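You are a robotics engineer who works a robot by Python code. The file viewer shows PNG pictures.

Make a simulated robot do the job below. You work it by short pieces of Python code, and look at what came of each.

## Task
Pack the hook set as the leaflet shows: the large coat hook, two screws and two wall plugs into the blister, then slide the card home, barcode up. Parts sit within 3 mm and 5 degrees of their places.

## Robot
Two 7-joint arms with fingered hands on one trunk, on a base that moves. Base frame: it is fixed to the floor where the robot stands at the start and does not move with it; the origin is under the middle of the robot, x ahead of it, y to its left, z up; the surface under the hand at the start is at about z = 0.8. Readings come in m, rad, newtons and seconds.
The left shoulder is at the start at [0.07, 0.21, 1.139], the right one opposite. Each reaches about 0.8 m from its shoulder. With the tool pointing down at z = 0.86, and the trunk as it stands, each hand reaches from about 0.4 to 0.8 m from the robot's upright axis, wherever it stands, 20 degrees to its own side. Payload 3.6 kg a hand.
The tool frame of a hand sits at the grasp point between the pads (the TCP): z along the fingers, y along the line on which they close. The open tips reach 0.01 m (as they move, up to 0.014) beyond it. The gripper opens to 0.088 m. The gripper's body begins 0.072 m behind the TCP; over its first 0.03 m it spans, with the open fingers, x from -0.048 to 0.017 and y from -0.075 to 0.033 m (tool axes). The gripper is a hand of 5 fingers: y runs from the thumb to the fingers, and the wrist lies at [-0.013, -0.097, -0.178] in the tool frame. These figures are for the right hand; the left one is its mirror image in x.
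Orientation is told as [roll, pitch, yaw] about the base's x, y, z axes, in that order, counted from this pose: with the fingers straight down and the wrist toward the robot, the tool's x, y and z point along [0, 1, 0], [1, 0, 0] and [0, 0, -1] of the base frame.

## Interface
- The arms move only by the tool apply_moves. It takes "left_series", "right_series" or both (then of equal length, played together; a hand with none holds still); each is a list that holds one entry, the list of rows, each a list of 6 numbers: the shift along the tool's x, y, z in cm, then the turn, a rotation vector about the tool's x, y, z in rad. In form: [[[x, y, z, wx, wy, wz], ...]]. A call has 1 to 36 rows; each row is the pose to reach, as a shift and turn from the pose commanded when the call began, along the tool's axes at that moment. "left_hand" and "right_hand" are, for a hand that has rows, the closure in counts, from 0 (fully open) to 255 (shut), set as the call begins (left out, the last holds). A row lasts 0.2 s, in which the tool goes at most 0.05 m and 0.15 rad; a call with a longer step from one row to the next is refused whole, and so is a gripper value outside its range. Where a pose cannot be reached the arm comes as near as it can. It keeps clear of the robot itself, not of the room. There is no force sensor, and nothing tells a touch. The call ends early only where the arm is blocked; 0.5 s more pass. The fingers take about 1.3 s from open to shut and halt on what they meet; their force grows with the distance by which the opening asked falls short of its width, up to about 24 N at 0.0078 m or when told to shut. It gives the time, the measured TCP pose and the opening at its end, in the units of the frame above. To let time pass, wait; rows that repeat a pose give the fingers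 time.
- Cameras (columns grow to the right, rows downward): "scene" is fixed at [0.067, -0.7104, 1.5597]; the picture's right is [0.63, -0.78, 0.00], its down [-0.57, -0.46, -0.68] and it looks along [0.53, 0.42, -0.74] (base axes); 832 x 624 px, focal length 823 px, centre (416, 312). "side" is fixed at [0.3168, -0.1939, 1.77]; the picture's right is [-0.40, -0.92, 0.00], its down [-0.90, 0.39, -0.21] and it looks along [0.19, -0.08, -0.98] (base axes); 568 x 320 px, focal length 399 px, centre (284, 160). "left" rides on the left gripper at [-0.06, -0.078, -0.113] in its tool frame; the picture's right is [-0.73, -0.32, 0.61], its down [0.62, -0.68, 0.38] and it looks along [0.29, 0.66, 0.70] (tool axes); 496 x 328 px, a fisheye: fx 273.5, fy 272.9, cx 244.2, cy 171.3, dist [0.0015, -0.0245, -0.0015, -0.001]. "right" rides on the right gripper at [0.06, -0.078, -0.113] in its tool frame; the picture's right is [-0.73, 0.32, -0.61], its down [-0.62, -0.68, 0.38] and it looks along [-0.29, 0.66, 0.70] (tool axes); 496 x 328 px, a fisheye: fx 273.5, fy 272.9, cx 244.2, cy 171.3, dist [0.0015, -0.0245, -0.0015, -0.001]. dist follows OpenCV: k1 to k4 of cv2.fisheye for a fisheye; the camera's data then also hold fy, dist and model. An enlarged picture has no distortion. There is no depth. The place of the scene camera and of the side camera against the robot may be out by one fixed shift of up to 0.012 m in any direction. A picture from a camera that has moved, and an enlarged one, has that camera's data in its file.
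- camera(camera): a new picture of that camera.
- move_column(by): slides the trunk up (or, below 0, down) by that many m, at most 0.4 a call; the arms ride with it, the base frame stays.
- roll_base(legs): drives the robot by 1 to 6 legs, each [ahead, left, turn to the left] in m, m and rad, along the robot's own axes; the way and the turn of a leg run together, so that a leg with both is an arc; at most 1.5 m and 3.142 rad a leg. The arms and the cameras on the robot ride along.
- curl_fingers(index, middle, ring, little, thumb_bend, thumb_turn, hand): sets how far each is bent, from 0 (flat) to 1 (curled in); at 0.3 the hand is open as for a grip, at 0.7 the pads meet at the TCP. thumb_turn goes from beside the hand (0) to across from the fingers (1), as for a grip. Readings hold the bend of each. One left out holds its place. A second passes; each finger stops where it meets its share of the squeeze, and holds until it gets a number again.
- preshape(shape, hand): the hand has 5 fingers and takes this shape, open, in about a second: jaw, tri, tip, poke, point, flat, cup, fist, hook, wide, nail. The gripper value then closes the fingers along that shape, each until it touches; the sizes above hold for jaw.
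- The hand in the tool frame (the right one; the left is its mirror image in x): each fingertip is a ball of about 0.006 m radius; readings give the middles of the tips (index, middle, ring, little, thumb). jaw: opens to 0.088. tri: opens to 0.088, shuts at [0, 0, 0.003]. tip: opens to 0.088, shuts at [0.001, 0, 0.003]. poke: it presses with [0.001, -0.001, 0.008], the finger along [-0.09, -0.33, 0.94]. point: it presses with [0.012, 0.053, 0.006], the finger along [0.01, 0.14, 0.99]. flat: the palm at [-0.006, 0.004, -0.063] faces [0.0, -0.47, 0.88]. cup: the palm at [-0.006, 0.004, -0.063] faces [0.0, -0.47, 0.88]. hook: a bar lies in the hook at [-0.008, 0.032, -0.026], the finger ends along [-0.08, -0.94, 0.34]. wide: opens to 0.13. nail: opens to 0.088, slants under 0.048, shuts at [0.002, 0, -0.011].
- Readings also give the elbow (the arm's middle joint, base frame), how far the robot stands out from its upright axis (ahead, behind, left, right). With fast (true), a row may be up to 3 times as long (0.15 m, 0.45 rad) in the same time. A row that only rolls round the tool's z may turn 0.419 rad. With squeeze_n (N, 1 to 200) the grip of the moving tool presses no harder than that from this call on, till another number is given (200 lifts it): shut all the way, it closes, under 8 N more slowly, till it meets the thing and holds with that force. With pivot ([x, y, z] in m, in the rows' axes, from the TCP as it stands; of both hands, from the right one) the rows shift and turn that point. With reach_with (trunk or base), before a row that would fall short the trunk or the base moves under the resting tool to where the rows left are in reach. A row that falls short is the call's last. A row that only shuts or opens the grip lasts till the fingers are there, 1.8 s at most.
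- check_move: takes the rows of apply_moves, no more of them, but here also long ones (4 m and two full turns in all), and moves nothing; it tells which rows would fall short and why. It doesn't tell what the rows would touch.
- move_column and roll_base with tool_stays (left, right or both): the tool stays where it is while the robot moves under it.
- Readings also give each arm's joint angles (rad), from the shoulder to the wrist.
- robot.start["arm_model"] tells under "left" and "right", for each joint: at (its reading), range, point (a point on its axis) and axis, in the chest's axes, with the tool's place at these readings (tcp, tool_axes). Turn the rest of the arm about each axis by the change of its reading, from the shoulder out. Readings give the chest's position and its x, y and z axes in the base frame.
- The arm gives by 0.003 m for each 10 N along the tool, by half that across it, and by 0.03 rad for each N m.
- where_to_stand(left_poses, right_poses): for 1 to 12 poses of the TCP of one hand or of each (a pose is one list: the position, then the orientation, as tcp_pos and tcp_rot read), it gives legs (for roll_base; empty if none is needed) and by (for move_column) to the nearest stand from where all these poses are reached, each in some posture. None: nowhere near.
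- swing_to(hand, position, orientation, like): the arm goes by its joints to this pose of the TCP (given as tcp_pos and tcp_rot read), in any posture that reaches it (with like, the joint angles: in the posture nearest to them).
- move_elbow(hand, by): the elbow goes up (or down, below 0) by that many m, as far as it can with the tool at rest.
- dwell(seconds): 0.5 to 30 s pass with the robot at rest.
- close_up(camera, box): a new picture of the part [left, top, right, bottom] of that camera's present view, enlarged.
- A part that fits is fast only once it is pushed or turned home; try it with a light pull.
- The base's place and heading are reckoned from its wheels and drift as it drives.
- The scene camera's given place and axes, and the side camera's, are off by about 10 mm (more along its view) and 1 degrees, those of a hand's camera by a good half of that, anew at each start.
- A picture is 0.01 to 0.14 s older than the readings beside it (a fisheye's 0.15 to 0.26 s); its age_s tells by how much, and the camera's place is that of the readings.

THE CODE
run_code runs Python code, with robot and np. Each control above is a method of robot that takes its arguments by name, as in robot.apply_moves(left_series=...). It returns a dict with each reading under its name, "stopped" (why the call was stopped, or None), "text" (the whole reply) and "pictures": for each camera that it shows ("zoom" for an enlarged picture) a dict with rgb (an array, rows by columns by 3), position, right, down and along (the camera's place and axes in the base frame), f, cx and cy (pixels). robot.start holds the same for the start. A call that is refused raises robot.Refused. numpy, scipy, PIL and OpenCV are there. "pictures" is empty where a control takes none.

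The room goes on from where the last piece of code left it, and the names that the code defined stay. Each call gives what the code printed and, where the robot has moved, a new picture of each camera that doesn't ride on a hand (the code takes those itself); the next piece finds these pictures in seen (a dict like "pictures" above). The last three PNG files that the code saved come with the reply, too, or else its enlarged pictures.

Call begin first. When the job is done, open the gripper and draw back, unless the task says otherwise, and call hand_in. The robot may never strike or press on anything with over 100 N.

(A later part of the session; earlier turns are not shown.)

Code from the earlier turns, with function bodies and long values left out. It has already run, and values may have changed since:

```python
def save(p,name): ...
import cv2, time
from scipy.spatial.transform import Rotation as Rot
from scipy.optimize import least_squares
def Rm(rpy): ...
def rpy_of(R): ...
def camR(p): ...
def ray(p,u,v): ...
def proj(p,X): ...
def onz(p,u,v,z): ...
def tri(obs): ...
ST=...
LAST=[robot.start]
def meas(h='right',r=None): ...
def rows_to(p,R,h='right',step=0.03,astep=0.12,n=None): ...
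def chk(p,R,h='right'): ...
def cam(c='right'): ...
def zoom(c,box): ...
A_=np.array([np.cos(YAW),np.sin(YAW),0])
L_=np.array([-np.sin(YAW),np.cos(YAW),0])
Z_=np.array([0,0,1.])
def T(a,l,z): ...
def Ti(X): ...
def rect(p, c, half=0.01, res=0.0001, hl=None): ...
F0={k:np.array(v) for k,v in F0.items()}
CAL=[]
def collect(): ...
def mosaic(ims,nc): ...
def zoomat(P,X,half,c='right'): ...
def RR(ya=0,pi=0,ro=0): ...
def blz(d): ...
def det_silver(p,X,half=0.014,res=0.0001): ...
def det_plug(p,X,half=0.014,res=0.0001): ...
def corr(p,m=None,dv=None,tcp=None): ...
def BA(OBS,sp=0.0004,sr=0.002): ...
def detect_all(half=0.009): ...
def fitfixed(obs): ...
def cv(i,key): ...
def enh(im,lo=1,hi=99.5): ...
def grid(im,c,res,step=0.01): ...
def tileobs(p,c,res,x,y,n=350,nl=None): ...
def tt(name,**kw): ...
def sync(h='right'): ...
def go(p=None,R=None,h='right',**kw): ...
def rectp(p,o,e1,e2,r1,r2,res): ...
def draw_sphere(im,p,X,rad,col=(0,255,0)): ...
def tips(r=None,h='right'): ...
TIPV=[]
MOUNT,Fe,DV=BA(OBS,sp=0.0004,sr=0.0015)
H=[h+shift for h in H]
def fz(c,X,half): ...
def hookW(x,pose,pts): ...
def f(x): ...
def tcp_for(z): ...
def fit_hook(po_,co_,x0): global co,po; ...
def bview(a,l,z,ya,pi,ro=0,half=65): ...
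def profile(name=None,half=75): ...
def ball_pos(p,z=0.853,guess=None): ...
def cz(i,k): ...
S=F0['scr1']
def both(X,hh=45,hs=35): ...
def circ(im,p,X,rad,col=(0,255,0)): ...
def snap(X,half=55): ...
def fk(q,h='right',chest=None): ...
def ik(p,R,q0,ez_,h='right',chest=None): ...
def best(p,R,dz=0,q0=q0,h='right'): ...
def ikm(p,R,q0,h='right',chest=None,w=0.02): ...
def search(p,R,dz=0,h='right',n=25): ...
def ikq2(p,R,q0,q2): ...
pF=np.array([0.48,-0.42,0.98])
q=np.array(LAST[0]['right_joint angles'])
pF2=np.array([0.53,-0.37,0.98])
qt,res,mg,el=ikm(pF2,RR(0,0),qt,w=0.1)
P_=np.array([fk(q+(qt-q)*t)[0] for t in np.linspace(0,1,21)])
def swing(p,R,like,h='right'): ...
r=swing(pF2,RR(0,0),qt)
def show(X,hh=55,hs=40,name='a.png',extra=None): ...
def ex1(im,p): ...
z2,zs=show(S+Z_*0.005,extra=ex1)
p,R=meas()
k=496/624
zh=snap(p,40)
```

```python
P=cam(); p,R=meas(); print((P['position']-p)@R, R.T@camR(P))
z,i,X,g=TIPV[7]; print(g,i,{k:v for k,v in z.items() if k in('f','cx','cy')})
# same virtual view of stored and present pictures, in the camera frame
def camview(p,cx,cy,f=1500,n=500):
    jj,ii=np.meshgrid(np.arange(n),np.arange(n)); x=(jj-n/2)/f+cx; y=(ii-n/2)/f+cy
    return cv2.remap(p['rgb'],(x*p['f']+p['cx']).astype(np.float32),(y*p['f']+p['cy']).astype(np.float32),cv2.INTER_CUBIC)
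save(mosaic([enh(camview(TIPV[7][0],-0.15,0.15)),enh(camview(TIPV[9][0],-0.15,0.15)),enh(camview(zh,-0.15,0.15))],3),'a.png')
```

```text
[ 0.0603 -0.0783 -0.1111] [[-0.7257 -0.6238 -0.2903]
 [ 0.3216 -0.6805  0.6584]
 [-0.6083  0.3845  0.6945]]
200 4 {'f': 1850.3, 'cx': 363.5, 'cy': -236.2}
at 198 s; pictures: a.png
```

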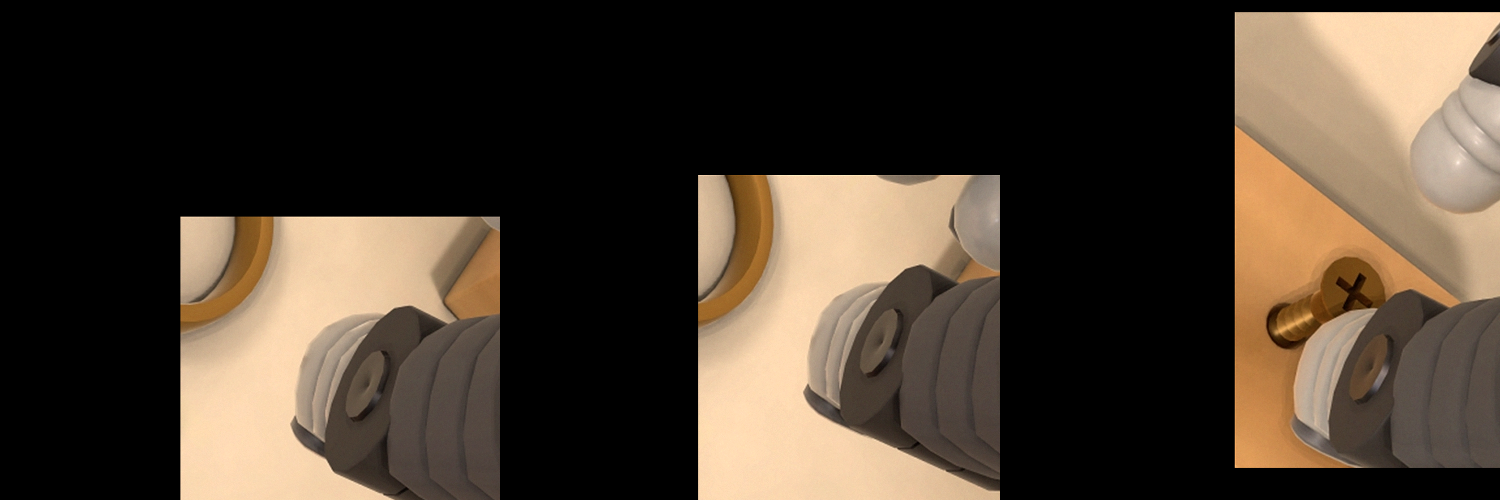

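```python
cs=np.array([(d['P']['position']-d['pose'][0])@d['pose'][1] for d in CAL]); print(cs.mean(0),cs.std(0))
CR=Rot.from_matrix(np.array([d['pose'][1].T@camR(d['P']) for d in CAL])); CRm=CR.mean().as_matrix(); print((CR.mean().inv()*CR).as_rotvec().std(0))
cm=np.array([(d['P']['position']-d['cmd'][0])@d['cmd'][1] for d in CAL]); print(cm.std(0))
CT=cs.mean(0)+CRm@MOUNT[:3]; CRt=CRm@Rot.from_rotvec(MOUNT[3:]).as_matrix()
def tcp_cam(pc):
    R=camR(pc)@CRt.T; return pc['position']-R@CT,R
def det_cross(p,X,half=0.007,res=0.0001):
    im=rect(p,X,half,res); g=im.astype(np.float32).sum(2)
    t=np.zeros((61,61),np.float32); t[26:35,7:54]=-1; t[7:54,26:35]=-1
    yy,xx=np.mgrid[-30:31,-30:31]; m=(np.hypot(xx,yy)<=30).astype(np.float32)
    c=cv2.matchTemplate(g,t,cv2.TM_CCOEFF_NORMED); _,mx,_,loc=cv2.minMaxLoc(cv2.GaussianBlur(c,(0,0),1))
    return im,((loc[0]+30,loc[1]+30,40) if mx>0.5 else None)
def detect(p,keys):
    out=[]
    for k in keys:
        X=F0[k]; u,v=proj(p,X)[0]
        if not(15<u<p['rgb'].shape[1]-15 and 15<v<p['rgb'].shape[0]-15): continue
        im,b=(det_cross if k.startswith('scr') else det_plug if k.startswith('pl') else det_silver)(p,X,0.007)
        if b:
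            n=(im.shape[0]-1)/2; Y=X-(b[1]-n)*1e-4*A_-(b[0]-n)*1e-4*L_
            if np.linalg.norm(Y-X)<0.003: out.append((k,X,proj(p,Y)[0]))
    return out
def refine(p,obs,sp=0.0008,sr=0.002):
    tc=tcp_cam(p)[0]
    def f(dv):
        q=corr(p,np.zeros(6),dv,tc); r=[]
        for k,X,uv in obs: r+=list((proj(q,X)[0]-uv)/p['f']*np.linalg.norm(X-p['position'])/0.00012)
        return np.array(r+list(dv[:3]/sp)+list(dv[3:]/sr))
    s=least_squares(f,np.zeros(6),x_scale=0.001); return corr(p,np.zeros(6),s.x,tc),s.x
def where(keys,X=None,half=80):
    z=snap(meas()[0]+T(0,0.01,-0.015) if X is None else X,half); o=detect(z,keys); q,dv=refine(z,o)
    pc=tcp_cam(q)[0]
    print([k for k,_,_ in o],'dv',np.round(dv[:3]*1000,2),'tcp cam',np.round(Ti(pc)*1000,2),'read',np.round(Ti(meas()[0])*1000,2),'cmd',np.round(Ti(ST['right']['p'])*1000,2)); return q,pc
q,pc=where(['sL','scr1'])
print(Ti(S)*1000)
go([S[0],S[1],0.832],RR(0,0),step=0.004); q,pc=where(['sL','scr1'])
z2,zs=show(S,45,35)
```

```text
[ 0.0604 -0.0776 -0.1123] [0.0009 0.0009 0.0009]
[0.0013 0.0018 0.0016]
[0.001  0.0014 0.0008]
['sL', 'scr1'] dv [0.24 0.59 0.04] tcp cam [642.42   9.83 844.71] read [642.91   9.38 845.7 ] cmd [642.78   9.72 845.  ]
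[642.7838   9.7166 825.8111]
at [ 0.6092 -0.2072  0.8322] rpy [ 0.004  0.003 -0.343] err mm [1.0058 1.0433 0.2   ] gap 0.0134 t 200.1
['sL', 'scr1'] dv [-1.05  1.56 -1.09] tcp cam [642.63  10.78 831.83] read [643.53  11.2  832.1 ] cmd [642.78   9.72 832.  ]
at 201 s; pictures: scene, side, a.png
```

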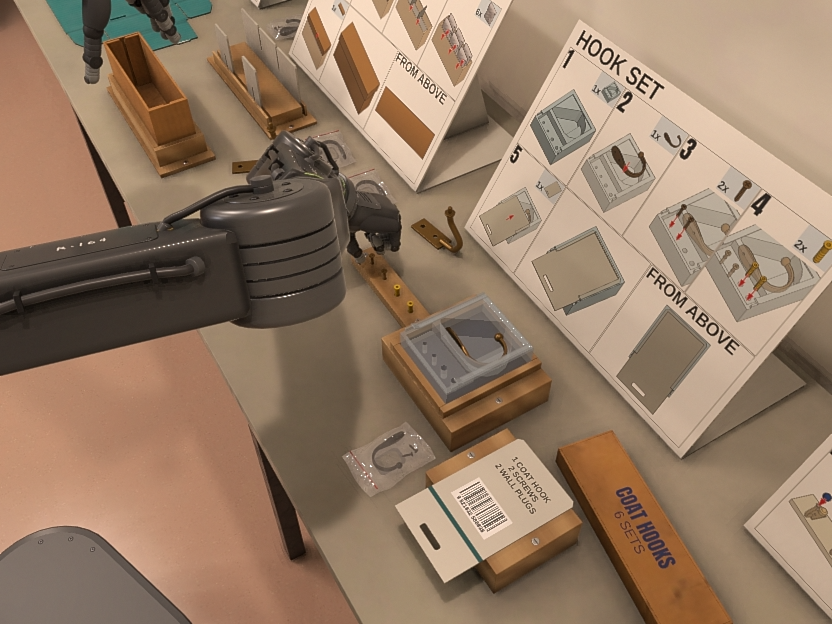

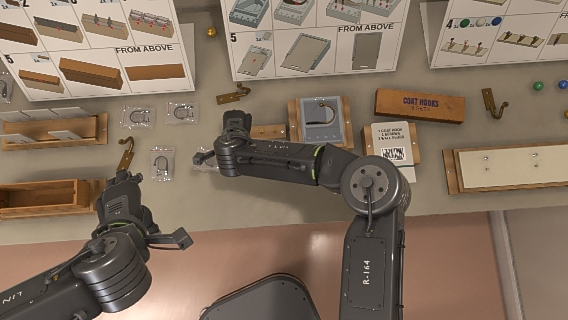

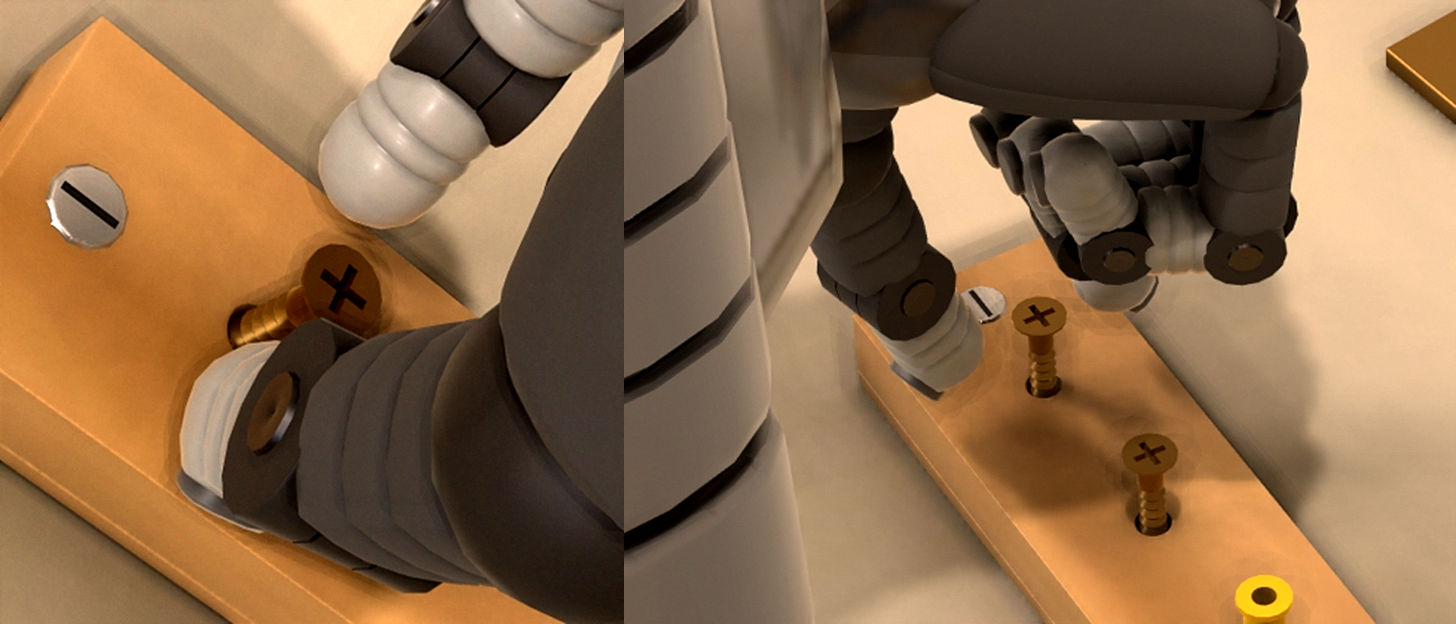

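```python
def prior_cam(z):
    pm,Rr=meas(); pc,Rc=tcp_cam(z); pk,Rk=ST['right']['p'],ST['right']['R']
    p=0.45*pm+0.2*pc+0.35*pk; R=Rot.from_matrix([Rr,Rc,Rk]).mean(weights=[0.55,0.35,0.1]).as_matrix()
    q=dict(z); C=R@CRt; q['position']=p+R@CT; q['right'],q['down'],q['along']=C[:,0],C[:,1],C[:,2]; return q
def where(keys,X=None,half=80):
    z=prior_cam(snap(meas()[0]+T(0,0.01,-0.015) if X is None else X,half)); o=detect(z,keys); q,dv=refine(z,o,0.0005,0.0015)
    pc=tcp_cam(q)[0]
    print([k for k,_,_ in o],'dv',np.round(dv[:3]*1000,2),'tcp cam',np.round(Ti(pc)*1000,2),'read',np.round(Ti(meas()[0])*1000,2),'cmd',np.round(Ti(ST['right']['p'])*1000,2)); return q,pc
PIN=np.array([0.0005,-0.0007,0.0042])
def servo(tg,R,keys,n=3,tol=0.00035,step=0.003):
    go(tg,R,step=step,quiet=True)
    for i in range(n):
        q,pc=where(keys); e=tg-pc
        if np.abs(e).max()<tol or i==n-1: break
        go(ST['right']['p']+e*0.8,R,quiet=True)
    return q,pc
tg=S-Z_*0.0045-RR(0,0)@PIN; print(Ti(tg)*1000)
q,pc=servo(tg,RR(0,0),['sL','scr1'])
z2,zs=show(S,40,30)
```

```text
[643.4838   9.2166 825.5111]
['sL', 'scr1'] dv [ 0.42  0.48 -0.13] tcp cam [642.92   9.76 825.45] read [642.63   8.97 825.7 ] cmd [643.48   9.22 825.51]
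['sL', 'scr1'] dv [ 0.29  0.59 -0.1 ] tcp cam [642.98   9.69 825.52] read [642.73   9.   825.7 ] cmd [643.93   8.79 825.56]
['sL', 'scr1'] dv [-0.14  0.64 -0.45] tcp cam [643.65   8.66 825.68] read [643.96   7.64 826.1 ] cmd [644.33   8.4  825.55]
at 205 s; pictures: scene, side, a.png
```

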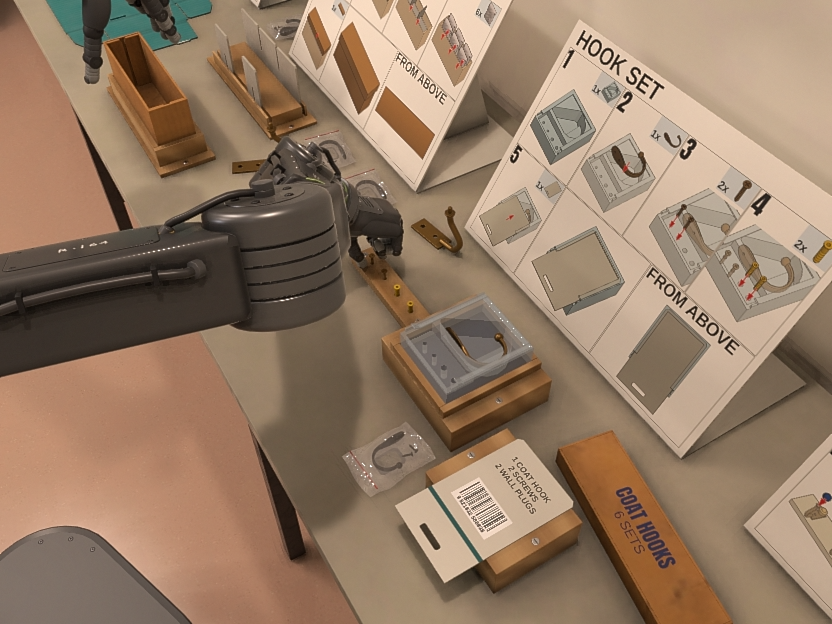

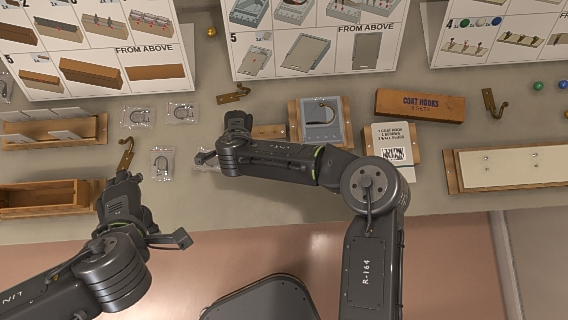

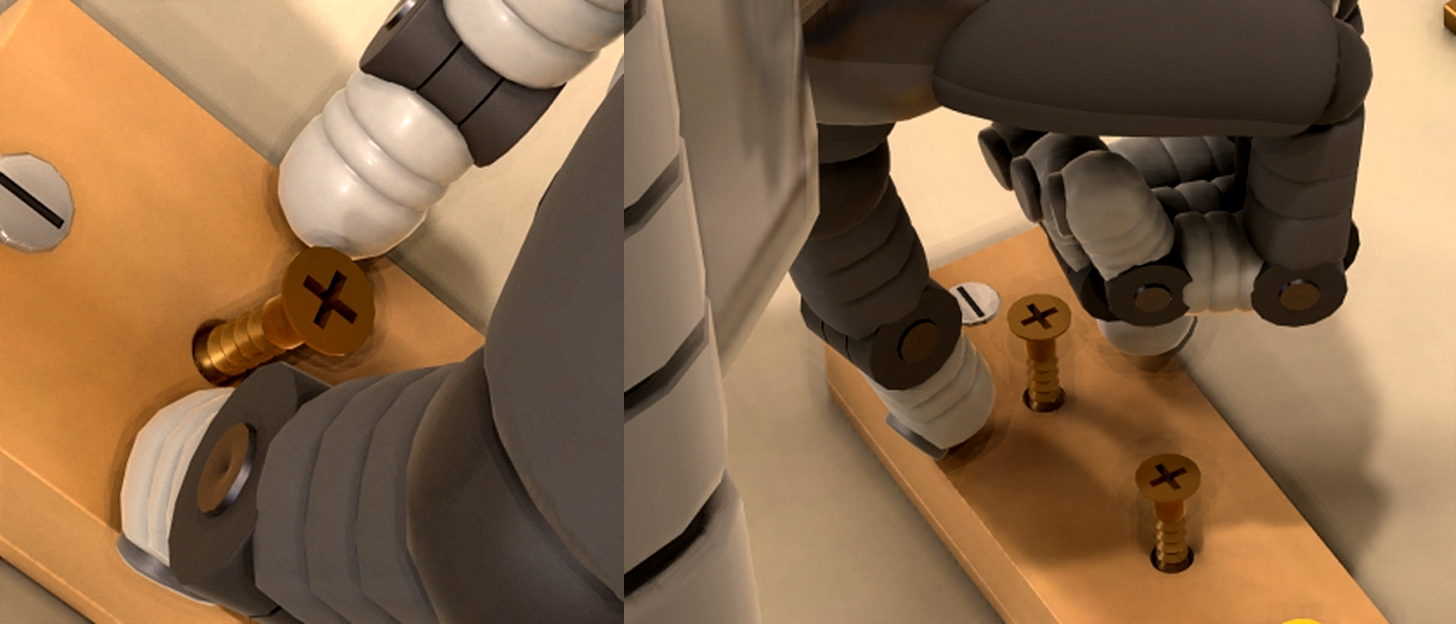

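```python
r=go(grip=255,hold=8,squeeze_n=4); print(r['right_fingertips'],r['right_bend'])
z2,zs=show(S,40,30)
```

```text
at [ 0.6084 -0.2095  0.8262] rpy [ 0.004  0.003 -0.343] err mm [-0.8088  0.5043  0.6524] gap 0.0 t 207.3
[[0.0018, 0.0013, 0.0027], [-0.0076, -0.0035, -0.0471], [-0.0208, -0.0051, -0.052], [-0.032, -0.0046, -0.0569], [0.0003, -0.004, 0.0028]] [0.71, 0.99, 1.0, 1.0, 0.7, 1.0]
at 208 s; pictures: scene, side, a.png
```

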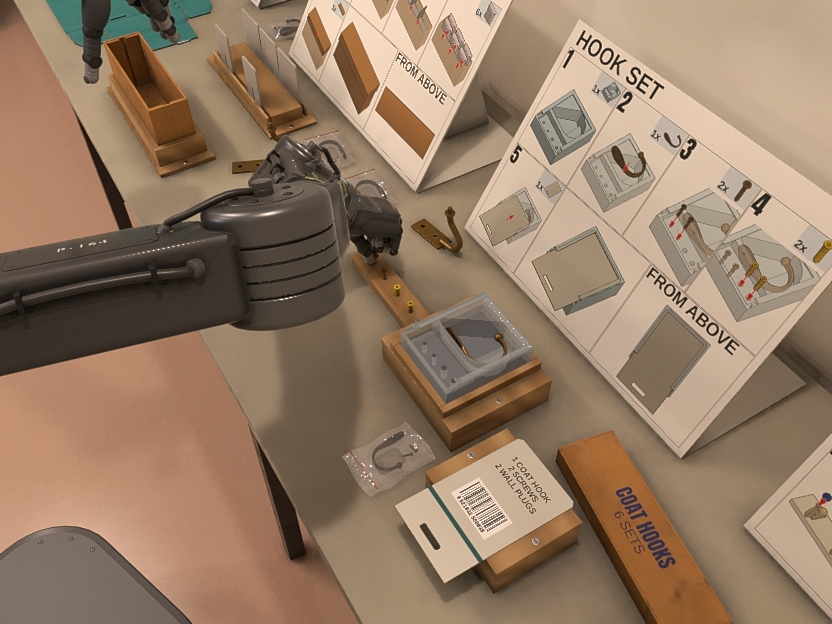

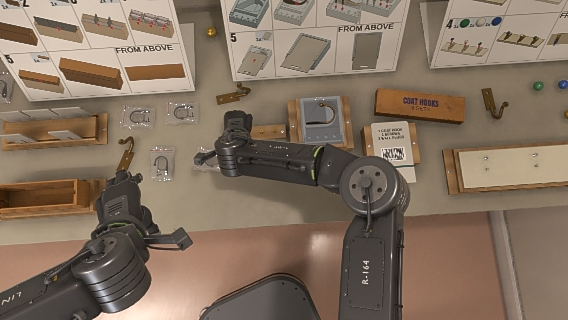

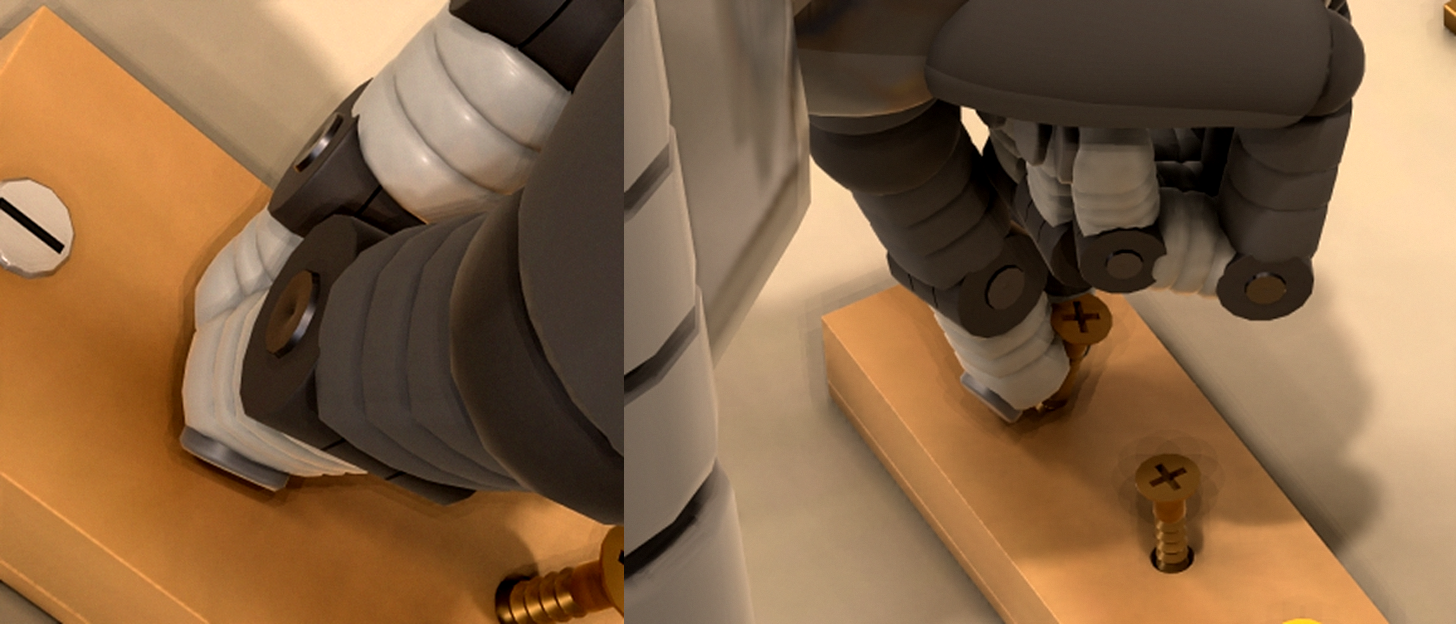

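```python
zs=fz('scene',S-Z_*0.004,18); a=enh(zs['rgb'])
r=go(grip=210,hold=6); print(r['right_fingertips'])
zs=fz('scene',S-Z_*0.004,18); save(np.hstack([a,enh(zs['rgb'])]),'b.png')
z2,zs=show(S,40,30,extra=lambda im,p:circ(im,p,S,0.004))
```

```text
at [ 0.609  -0.2109  0.825 ] rpy [ 0.004  0.003 -0.343] err mm [-0.2088 -0.8957 -0.5476] gap 0.0165 t 210.0
[[-0.0007, 0.0142, 0.0032], [-0.0069, -0.0031, -0.0398], [-0.0209, -0.006, -0.0472], [-0.0315, -0.0072, -0.0521], [0.0001, -0.0134, 0.0023]]
at 211 s; pictures: scene, side, b.png, a.png
```

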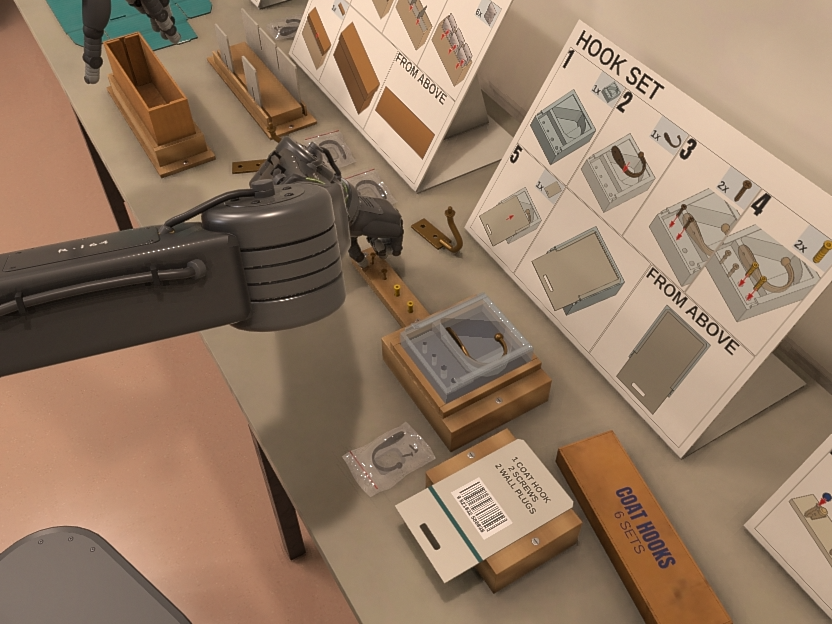

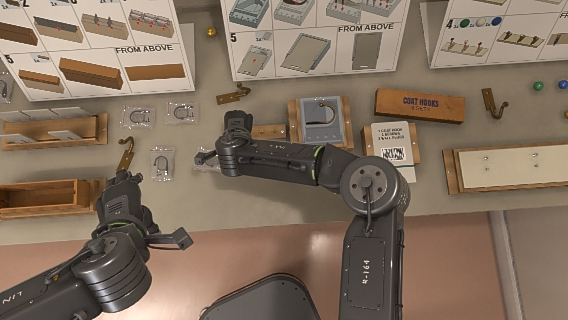

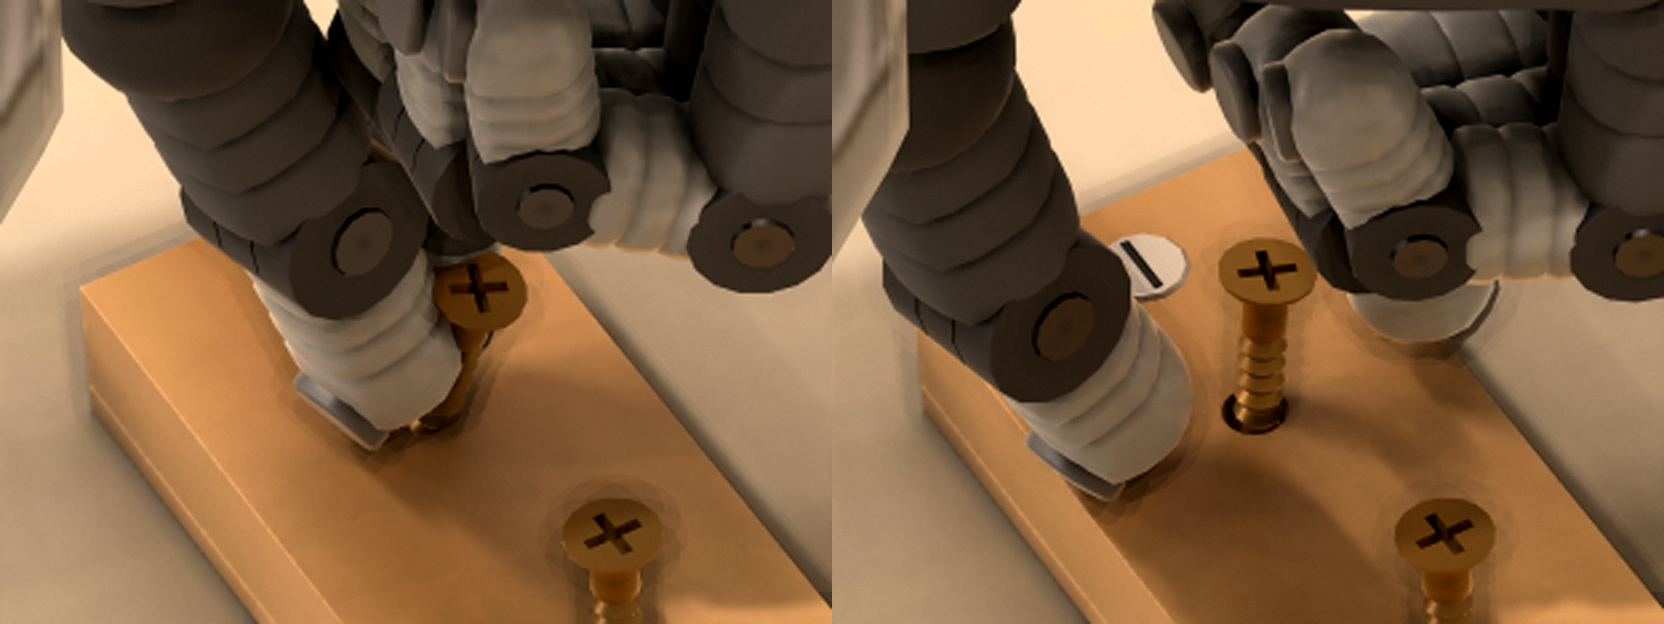

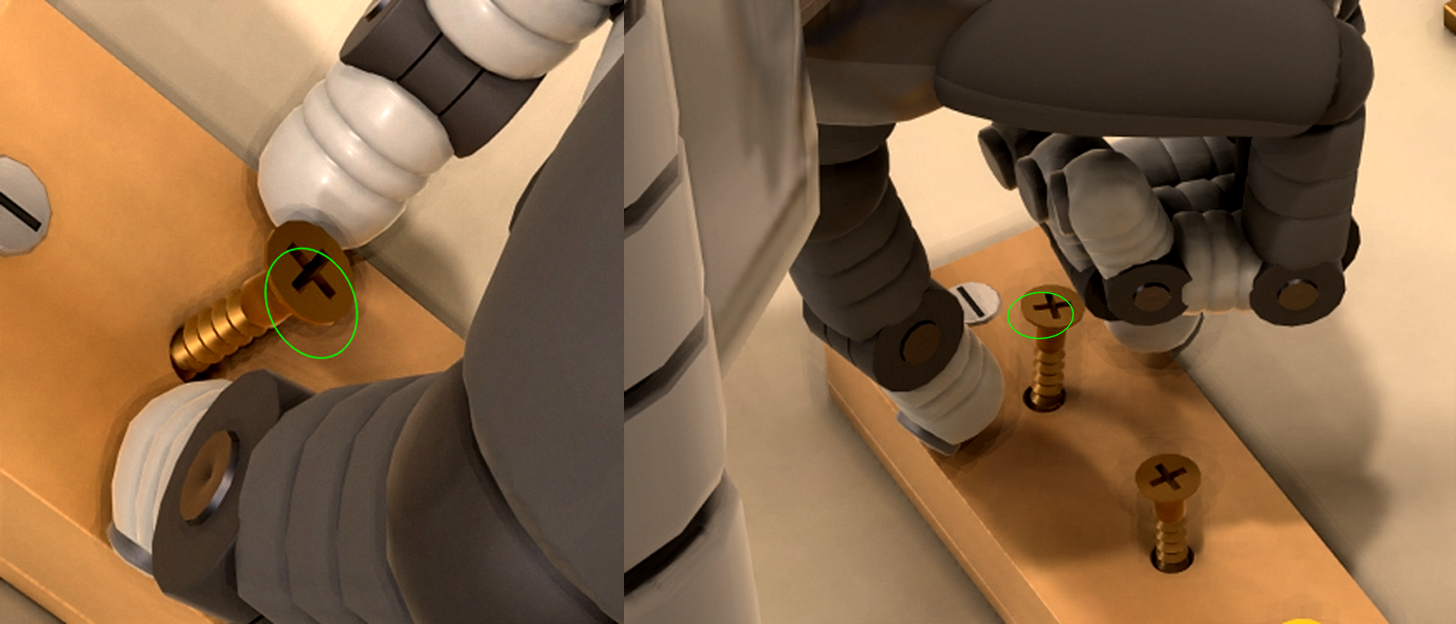

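```python
r=go(grip=238,hold=6,squeeze_n=4); print(r['right_fingertips'],r['right_bend'])
z2,zs=show(S,30,20)
```

```text
at [ 0.609  -0.211   0.8249] rpy [ 0.004  0.003 -0.343] err mm [-0.2088 -0.9957 -0.6476] gap 0.0092 t 212.8
[[0.0015, 0.0066, 0.0025], [-0.0065, -0.0033, -0.0459], [-0.0214, -0.0039, -0.0526], [-0.0307, -0.0046, -0.0572], [-0.0002, -0.0073, 0.0012]] [0.7, 0.98, 1.0, 1.0, 0.65, 1.0]
at 213 s; pictures: scene, side, a.png
```

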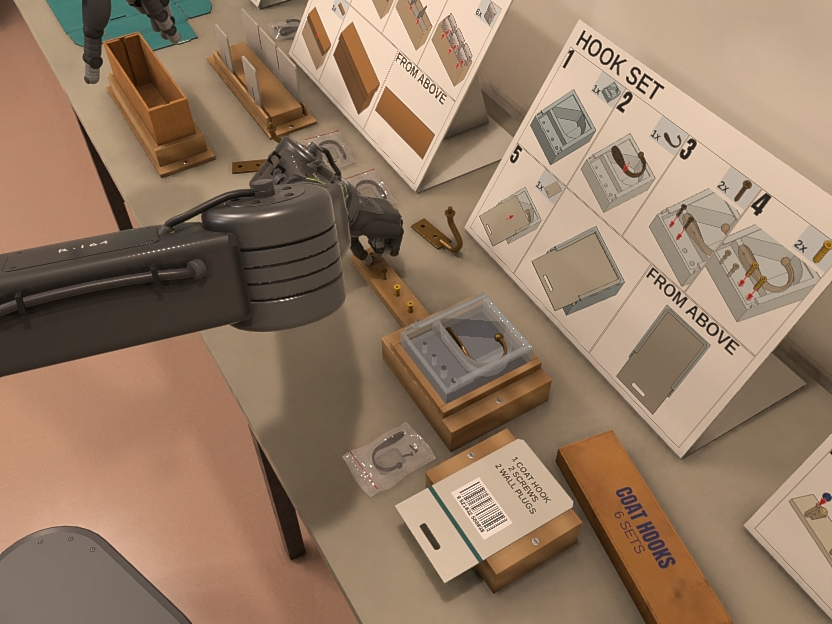

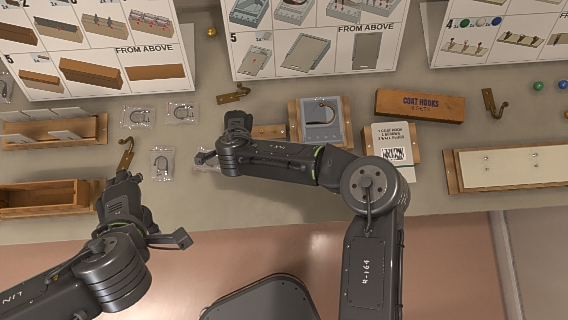

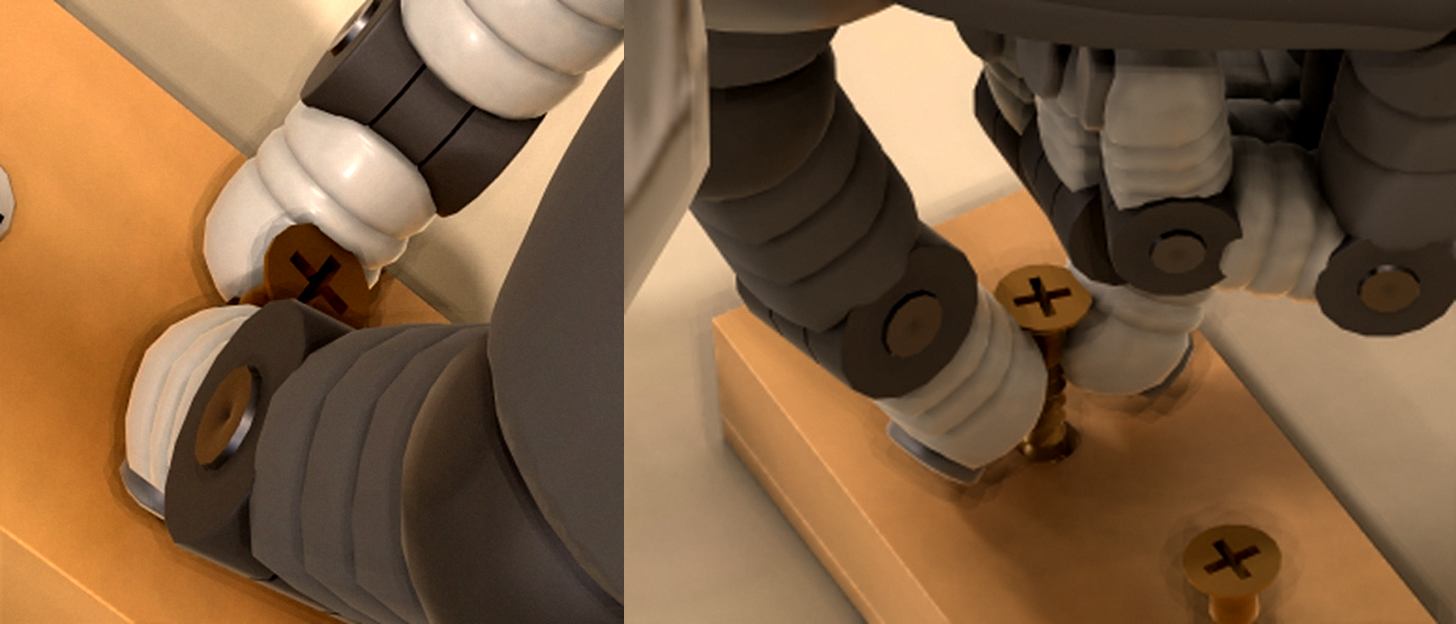

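```python
p0=ST['right']['p'].copy()
r=go(p0+Z_*0.004,step=0.002); print(r['right_fingertips'],r['right_bend'])
z2,zs=show(S,30,20)
```

```text
at [ 0.6087 -0.2104  0.8293] rpy [ 0.004  0.003 -0.343] err mm [-0.5088 -0.3957 -0.2476] gap 0.0082 t 214.2
[[0.0015, 0.0066, 0.0025], [-0.0065, -0.0033, -0.0459], [-0.0214, -0.0039, -0.0526], [-0.0307, -0.0046, -0.0572], [0.0009, -0.0084, 0.0013]] [0.7, 0.98, 1.0, 1.0, 0.66, 1.0]
at 215 s; pictures: scene, side, a.png
```

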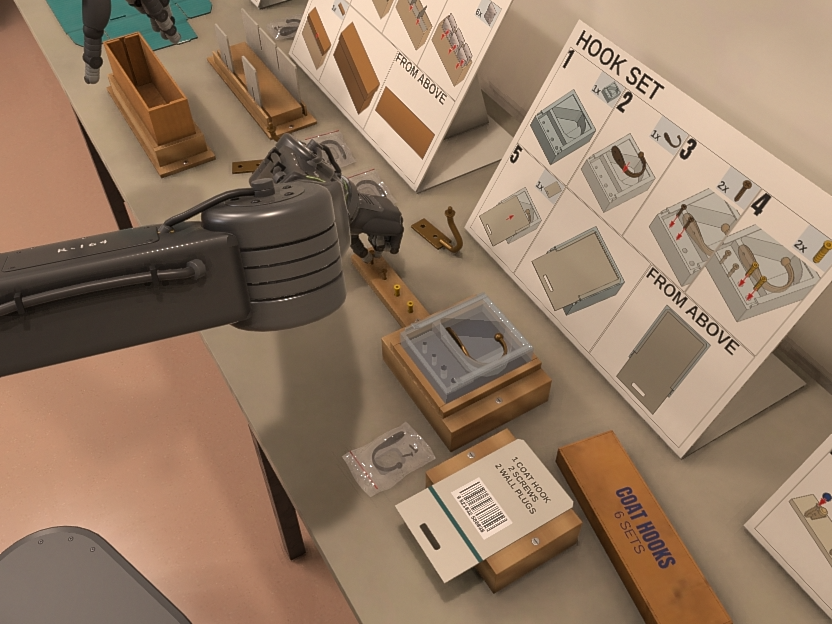

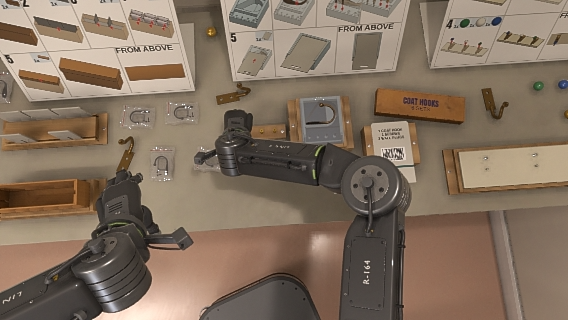

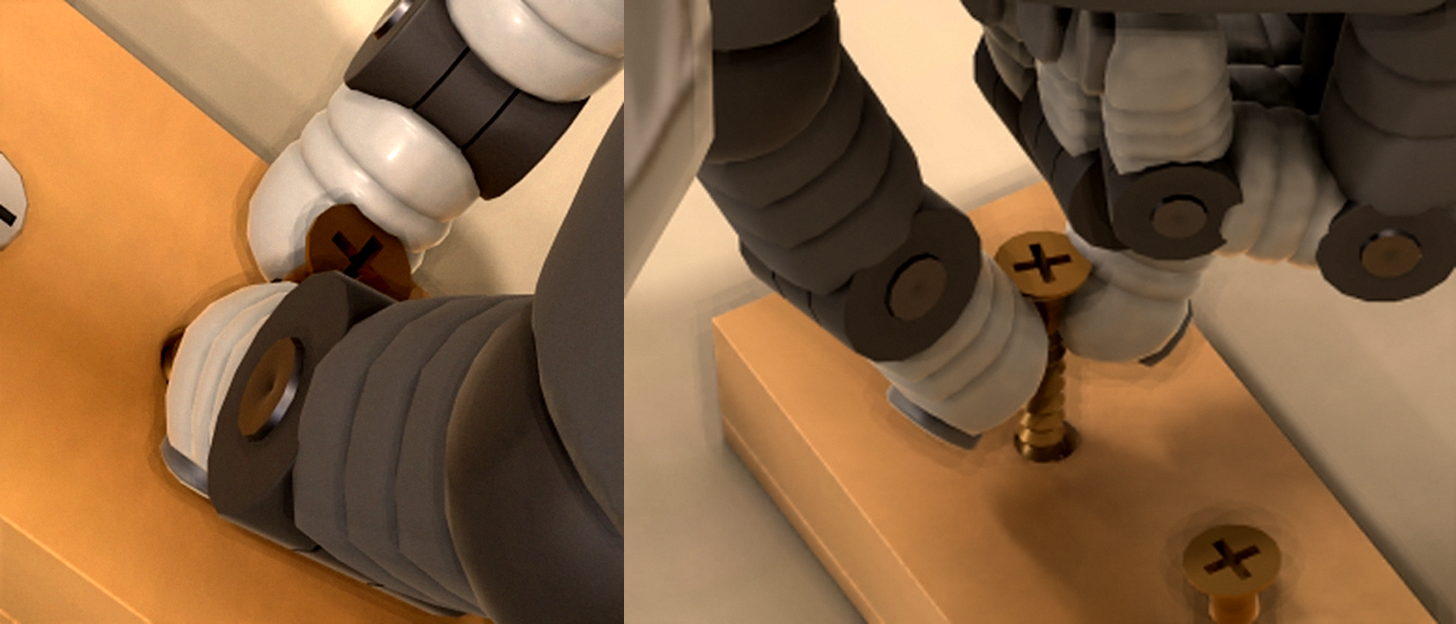

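```python
r=go(p0+Z_*0.022,step=0.003); print(r['right_fingertips'],r['right_bend'])
z2,zs=show(meas()[0]-Z_*0.010,35,22)
```

```text
at [ 0.6086 -0.2092  0.8475] rpy [ 0.004  0.003 -0.343] err mm [-0.6088  0.8043 -0.0476] gap 0.0081 t 216.5
[[0.0015, 0.0066, 0.0025], [-0.0065, -0.0033, -0.0459], [-0.0214, -0.0039, -0.0526], [-0.0307, -0.0046, -0.0572], [0.0009, -0.0084, 0.0013]] [0.7, 0.98, 1.0, 1.0, 0.66, 1.0]
at 217 s; pictures: scene, side, a.png
```

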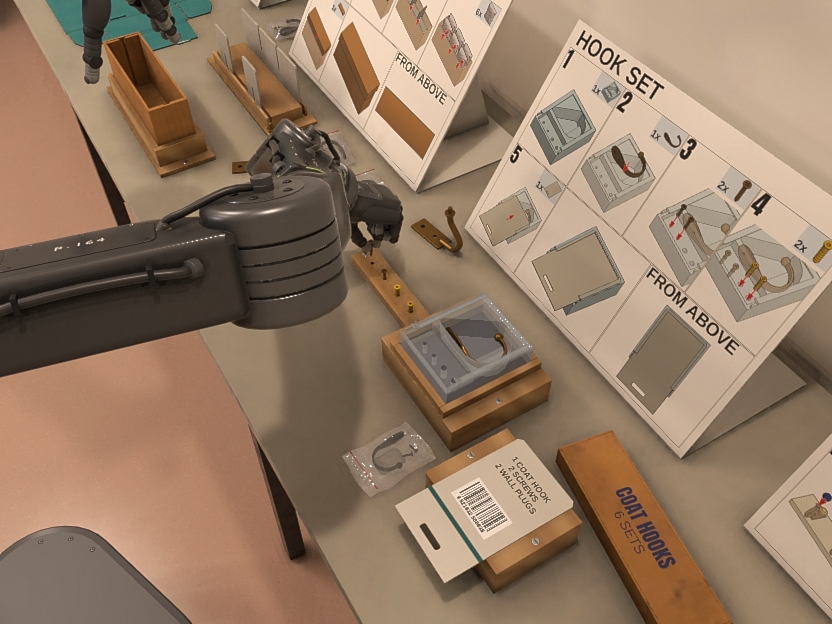

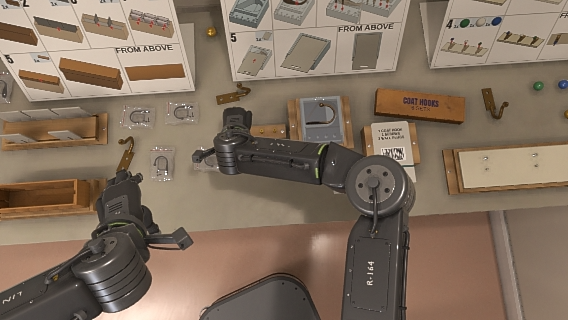

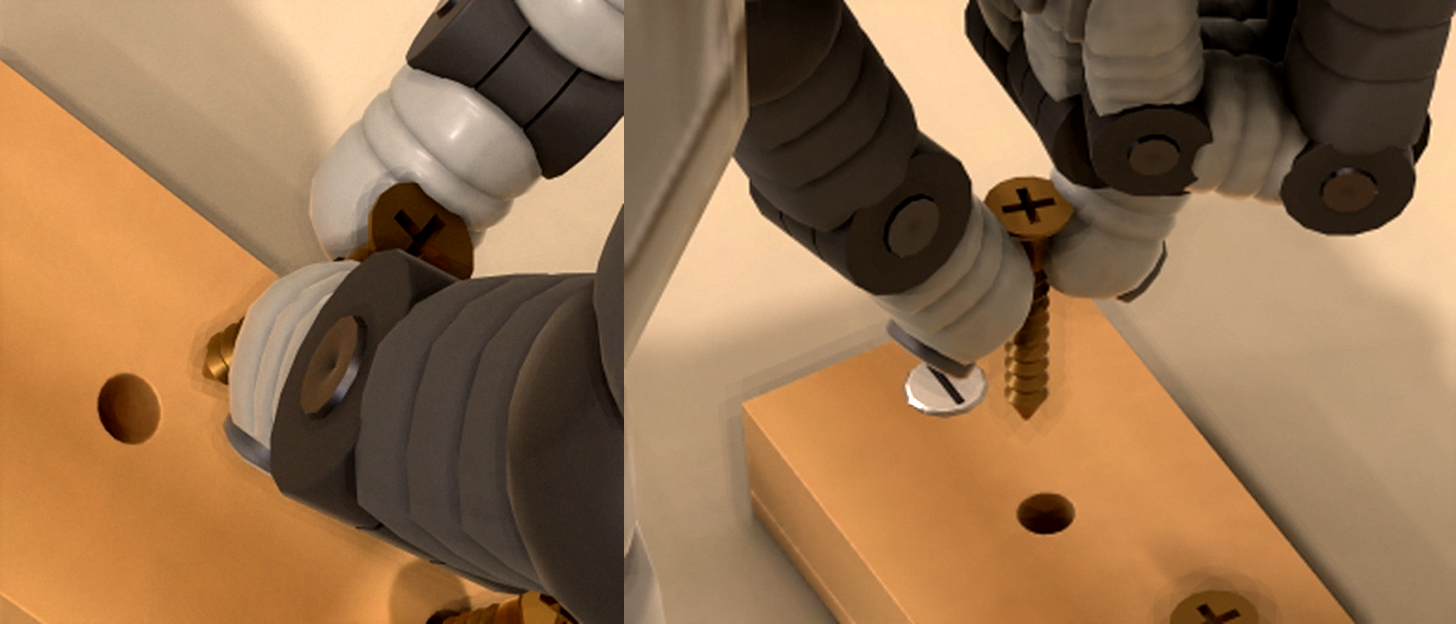

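```python
k=496/624
zq=prior_cam(z2)
o=[('hole',np.array([S[0],S[1],0.8112]),np.array([129,408])*k)]
zq,dv=refine(zq,o,0.0005,0.0015); print(dv)
def part_in_tool(zq,zs,hh,hs,th_,ts):
    pc,Rc=tcp_cam(zq)
    a,e1=tri([(zq,hh[0]*k,hh[1]*k),(zs,hs[0]-624,hs[1])]); b,e2=tri([(zq,th_[0]*k,th_[1]*k),(zs,ts[0]-624,ts[1])])
    d=a-b; print('head',Ti(a)*1000,e1,'tip',Ti(b)*1000,e2,'len',np.linalg.norm(d)*1000,'tilt deg (a,l)',np.degrees(Ti(d)[:2]/d[2]))
    print('in tool',(a-pc)@Rc*1000,(b-pc)@Rc*1000); return (a-pc)@Rc,(b-pc)@Rc
hd,tp=part_in_tool(zq,zs,(421,236),(1029,206),(204,374),(1026,420))
go(ST['right']['p']+Z_*0.06,step=0.015)
tg=H[0]+Z_*0.02-RR(0,0)@tp; print(Ti(tg))
go([tg[0],tg[1],0.91],step=0.02); go(tg,step=0.005); print(LAST[0]['right_joint angles'])
HR=[0.0026,0.0026,0.0036,0.0036]
def exh(im,p):
    for h,r_ in zip(H,HR): circ(im,p,h,r_)
z2,zs=show(meas()[0]-Z_*0.022,50,30,extra=exh)
```

```text
[ 0.      0.0007 -0.0004  0.0002 -0.     -0.    ]
head [643.6181  10.9276 848.8246] [0.16, 0.16] tip [641.5438  10.2634 823.6075] [0.02, 0.02] len 25.311040730285832 tilt deg (a,l) [4.713  1.5093]
in tool [ 1.8208 -0.0464 -1.5628] [ 1.0733 -2.0587 23.657 ]
at [ 0.6097 -0.209   0.9078] rpy [ 0.004  0.003 -0.343] err mm [0.4912 1.0043 0.2524] gap 0.0081 t 218.3
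[ 0.6137 -0.1696  0.8988]
at [ 0.522  -0.366   0.9096] rpy [ 0.004  0.003 -0.343] err mm [ 1.8117  1.2069 -0.4   ] gap 0.0081 t 220.9
at [ 0.5208 -0.3664  0.8981] rpy [ 0.004  0.003 -0.343] err mm [ 0.6117  0.8069 -0.7218] gap 0.0086 t 222.1
[1.812, 1.255, -2.122, 1.941, 0.859, -0.979, 1.323]
at 223 s; pictures: scene, side, a.png
```

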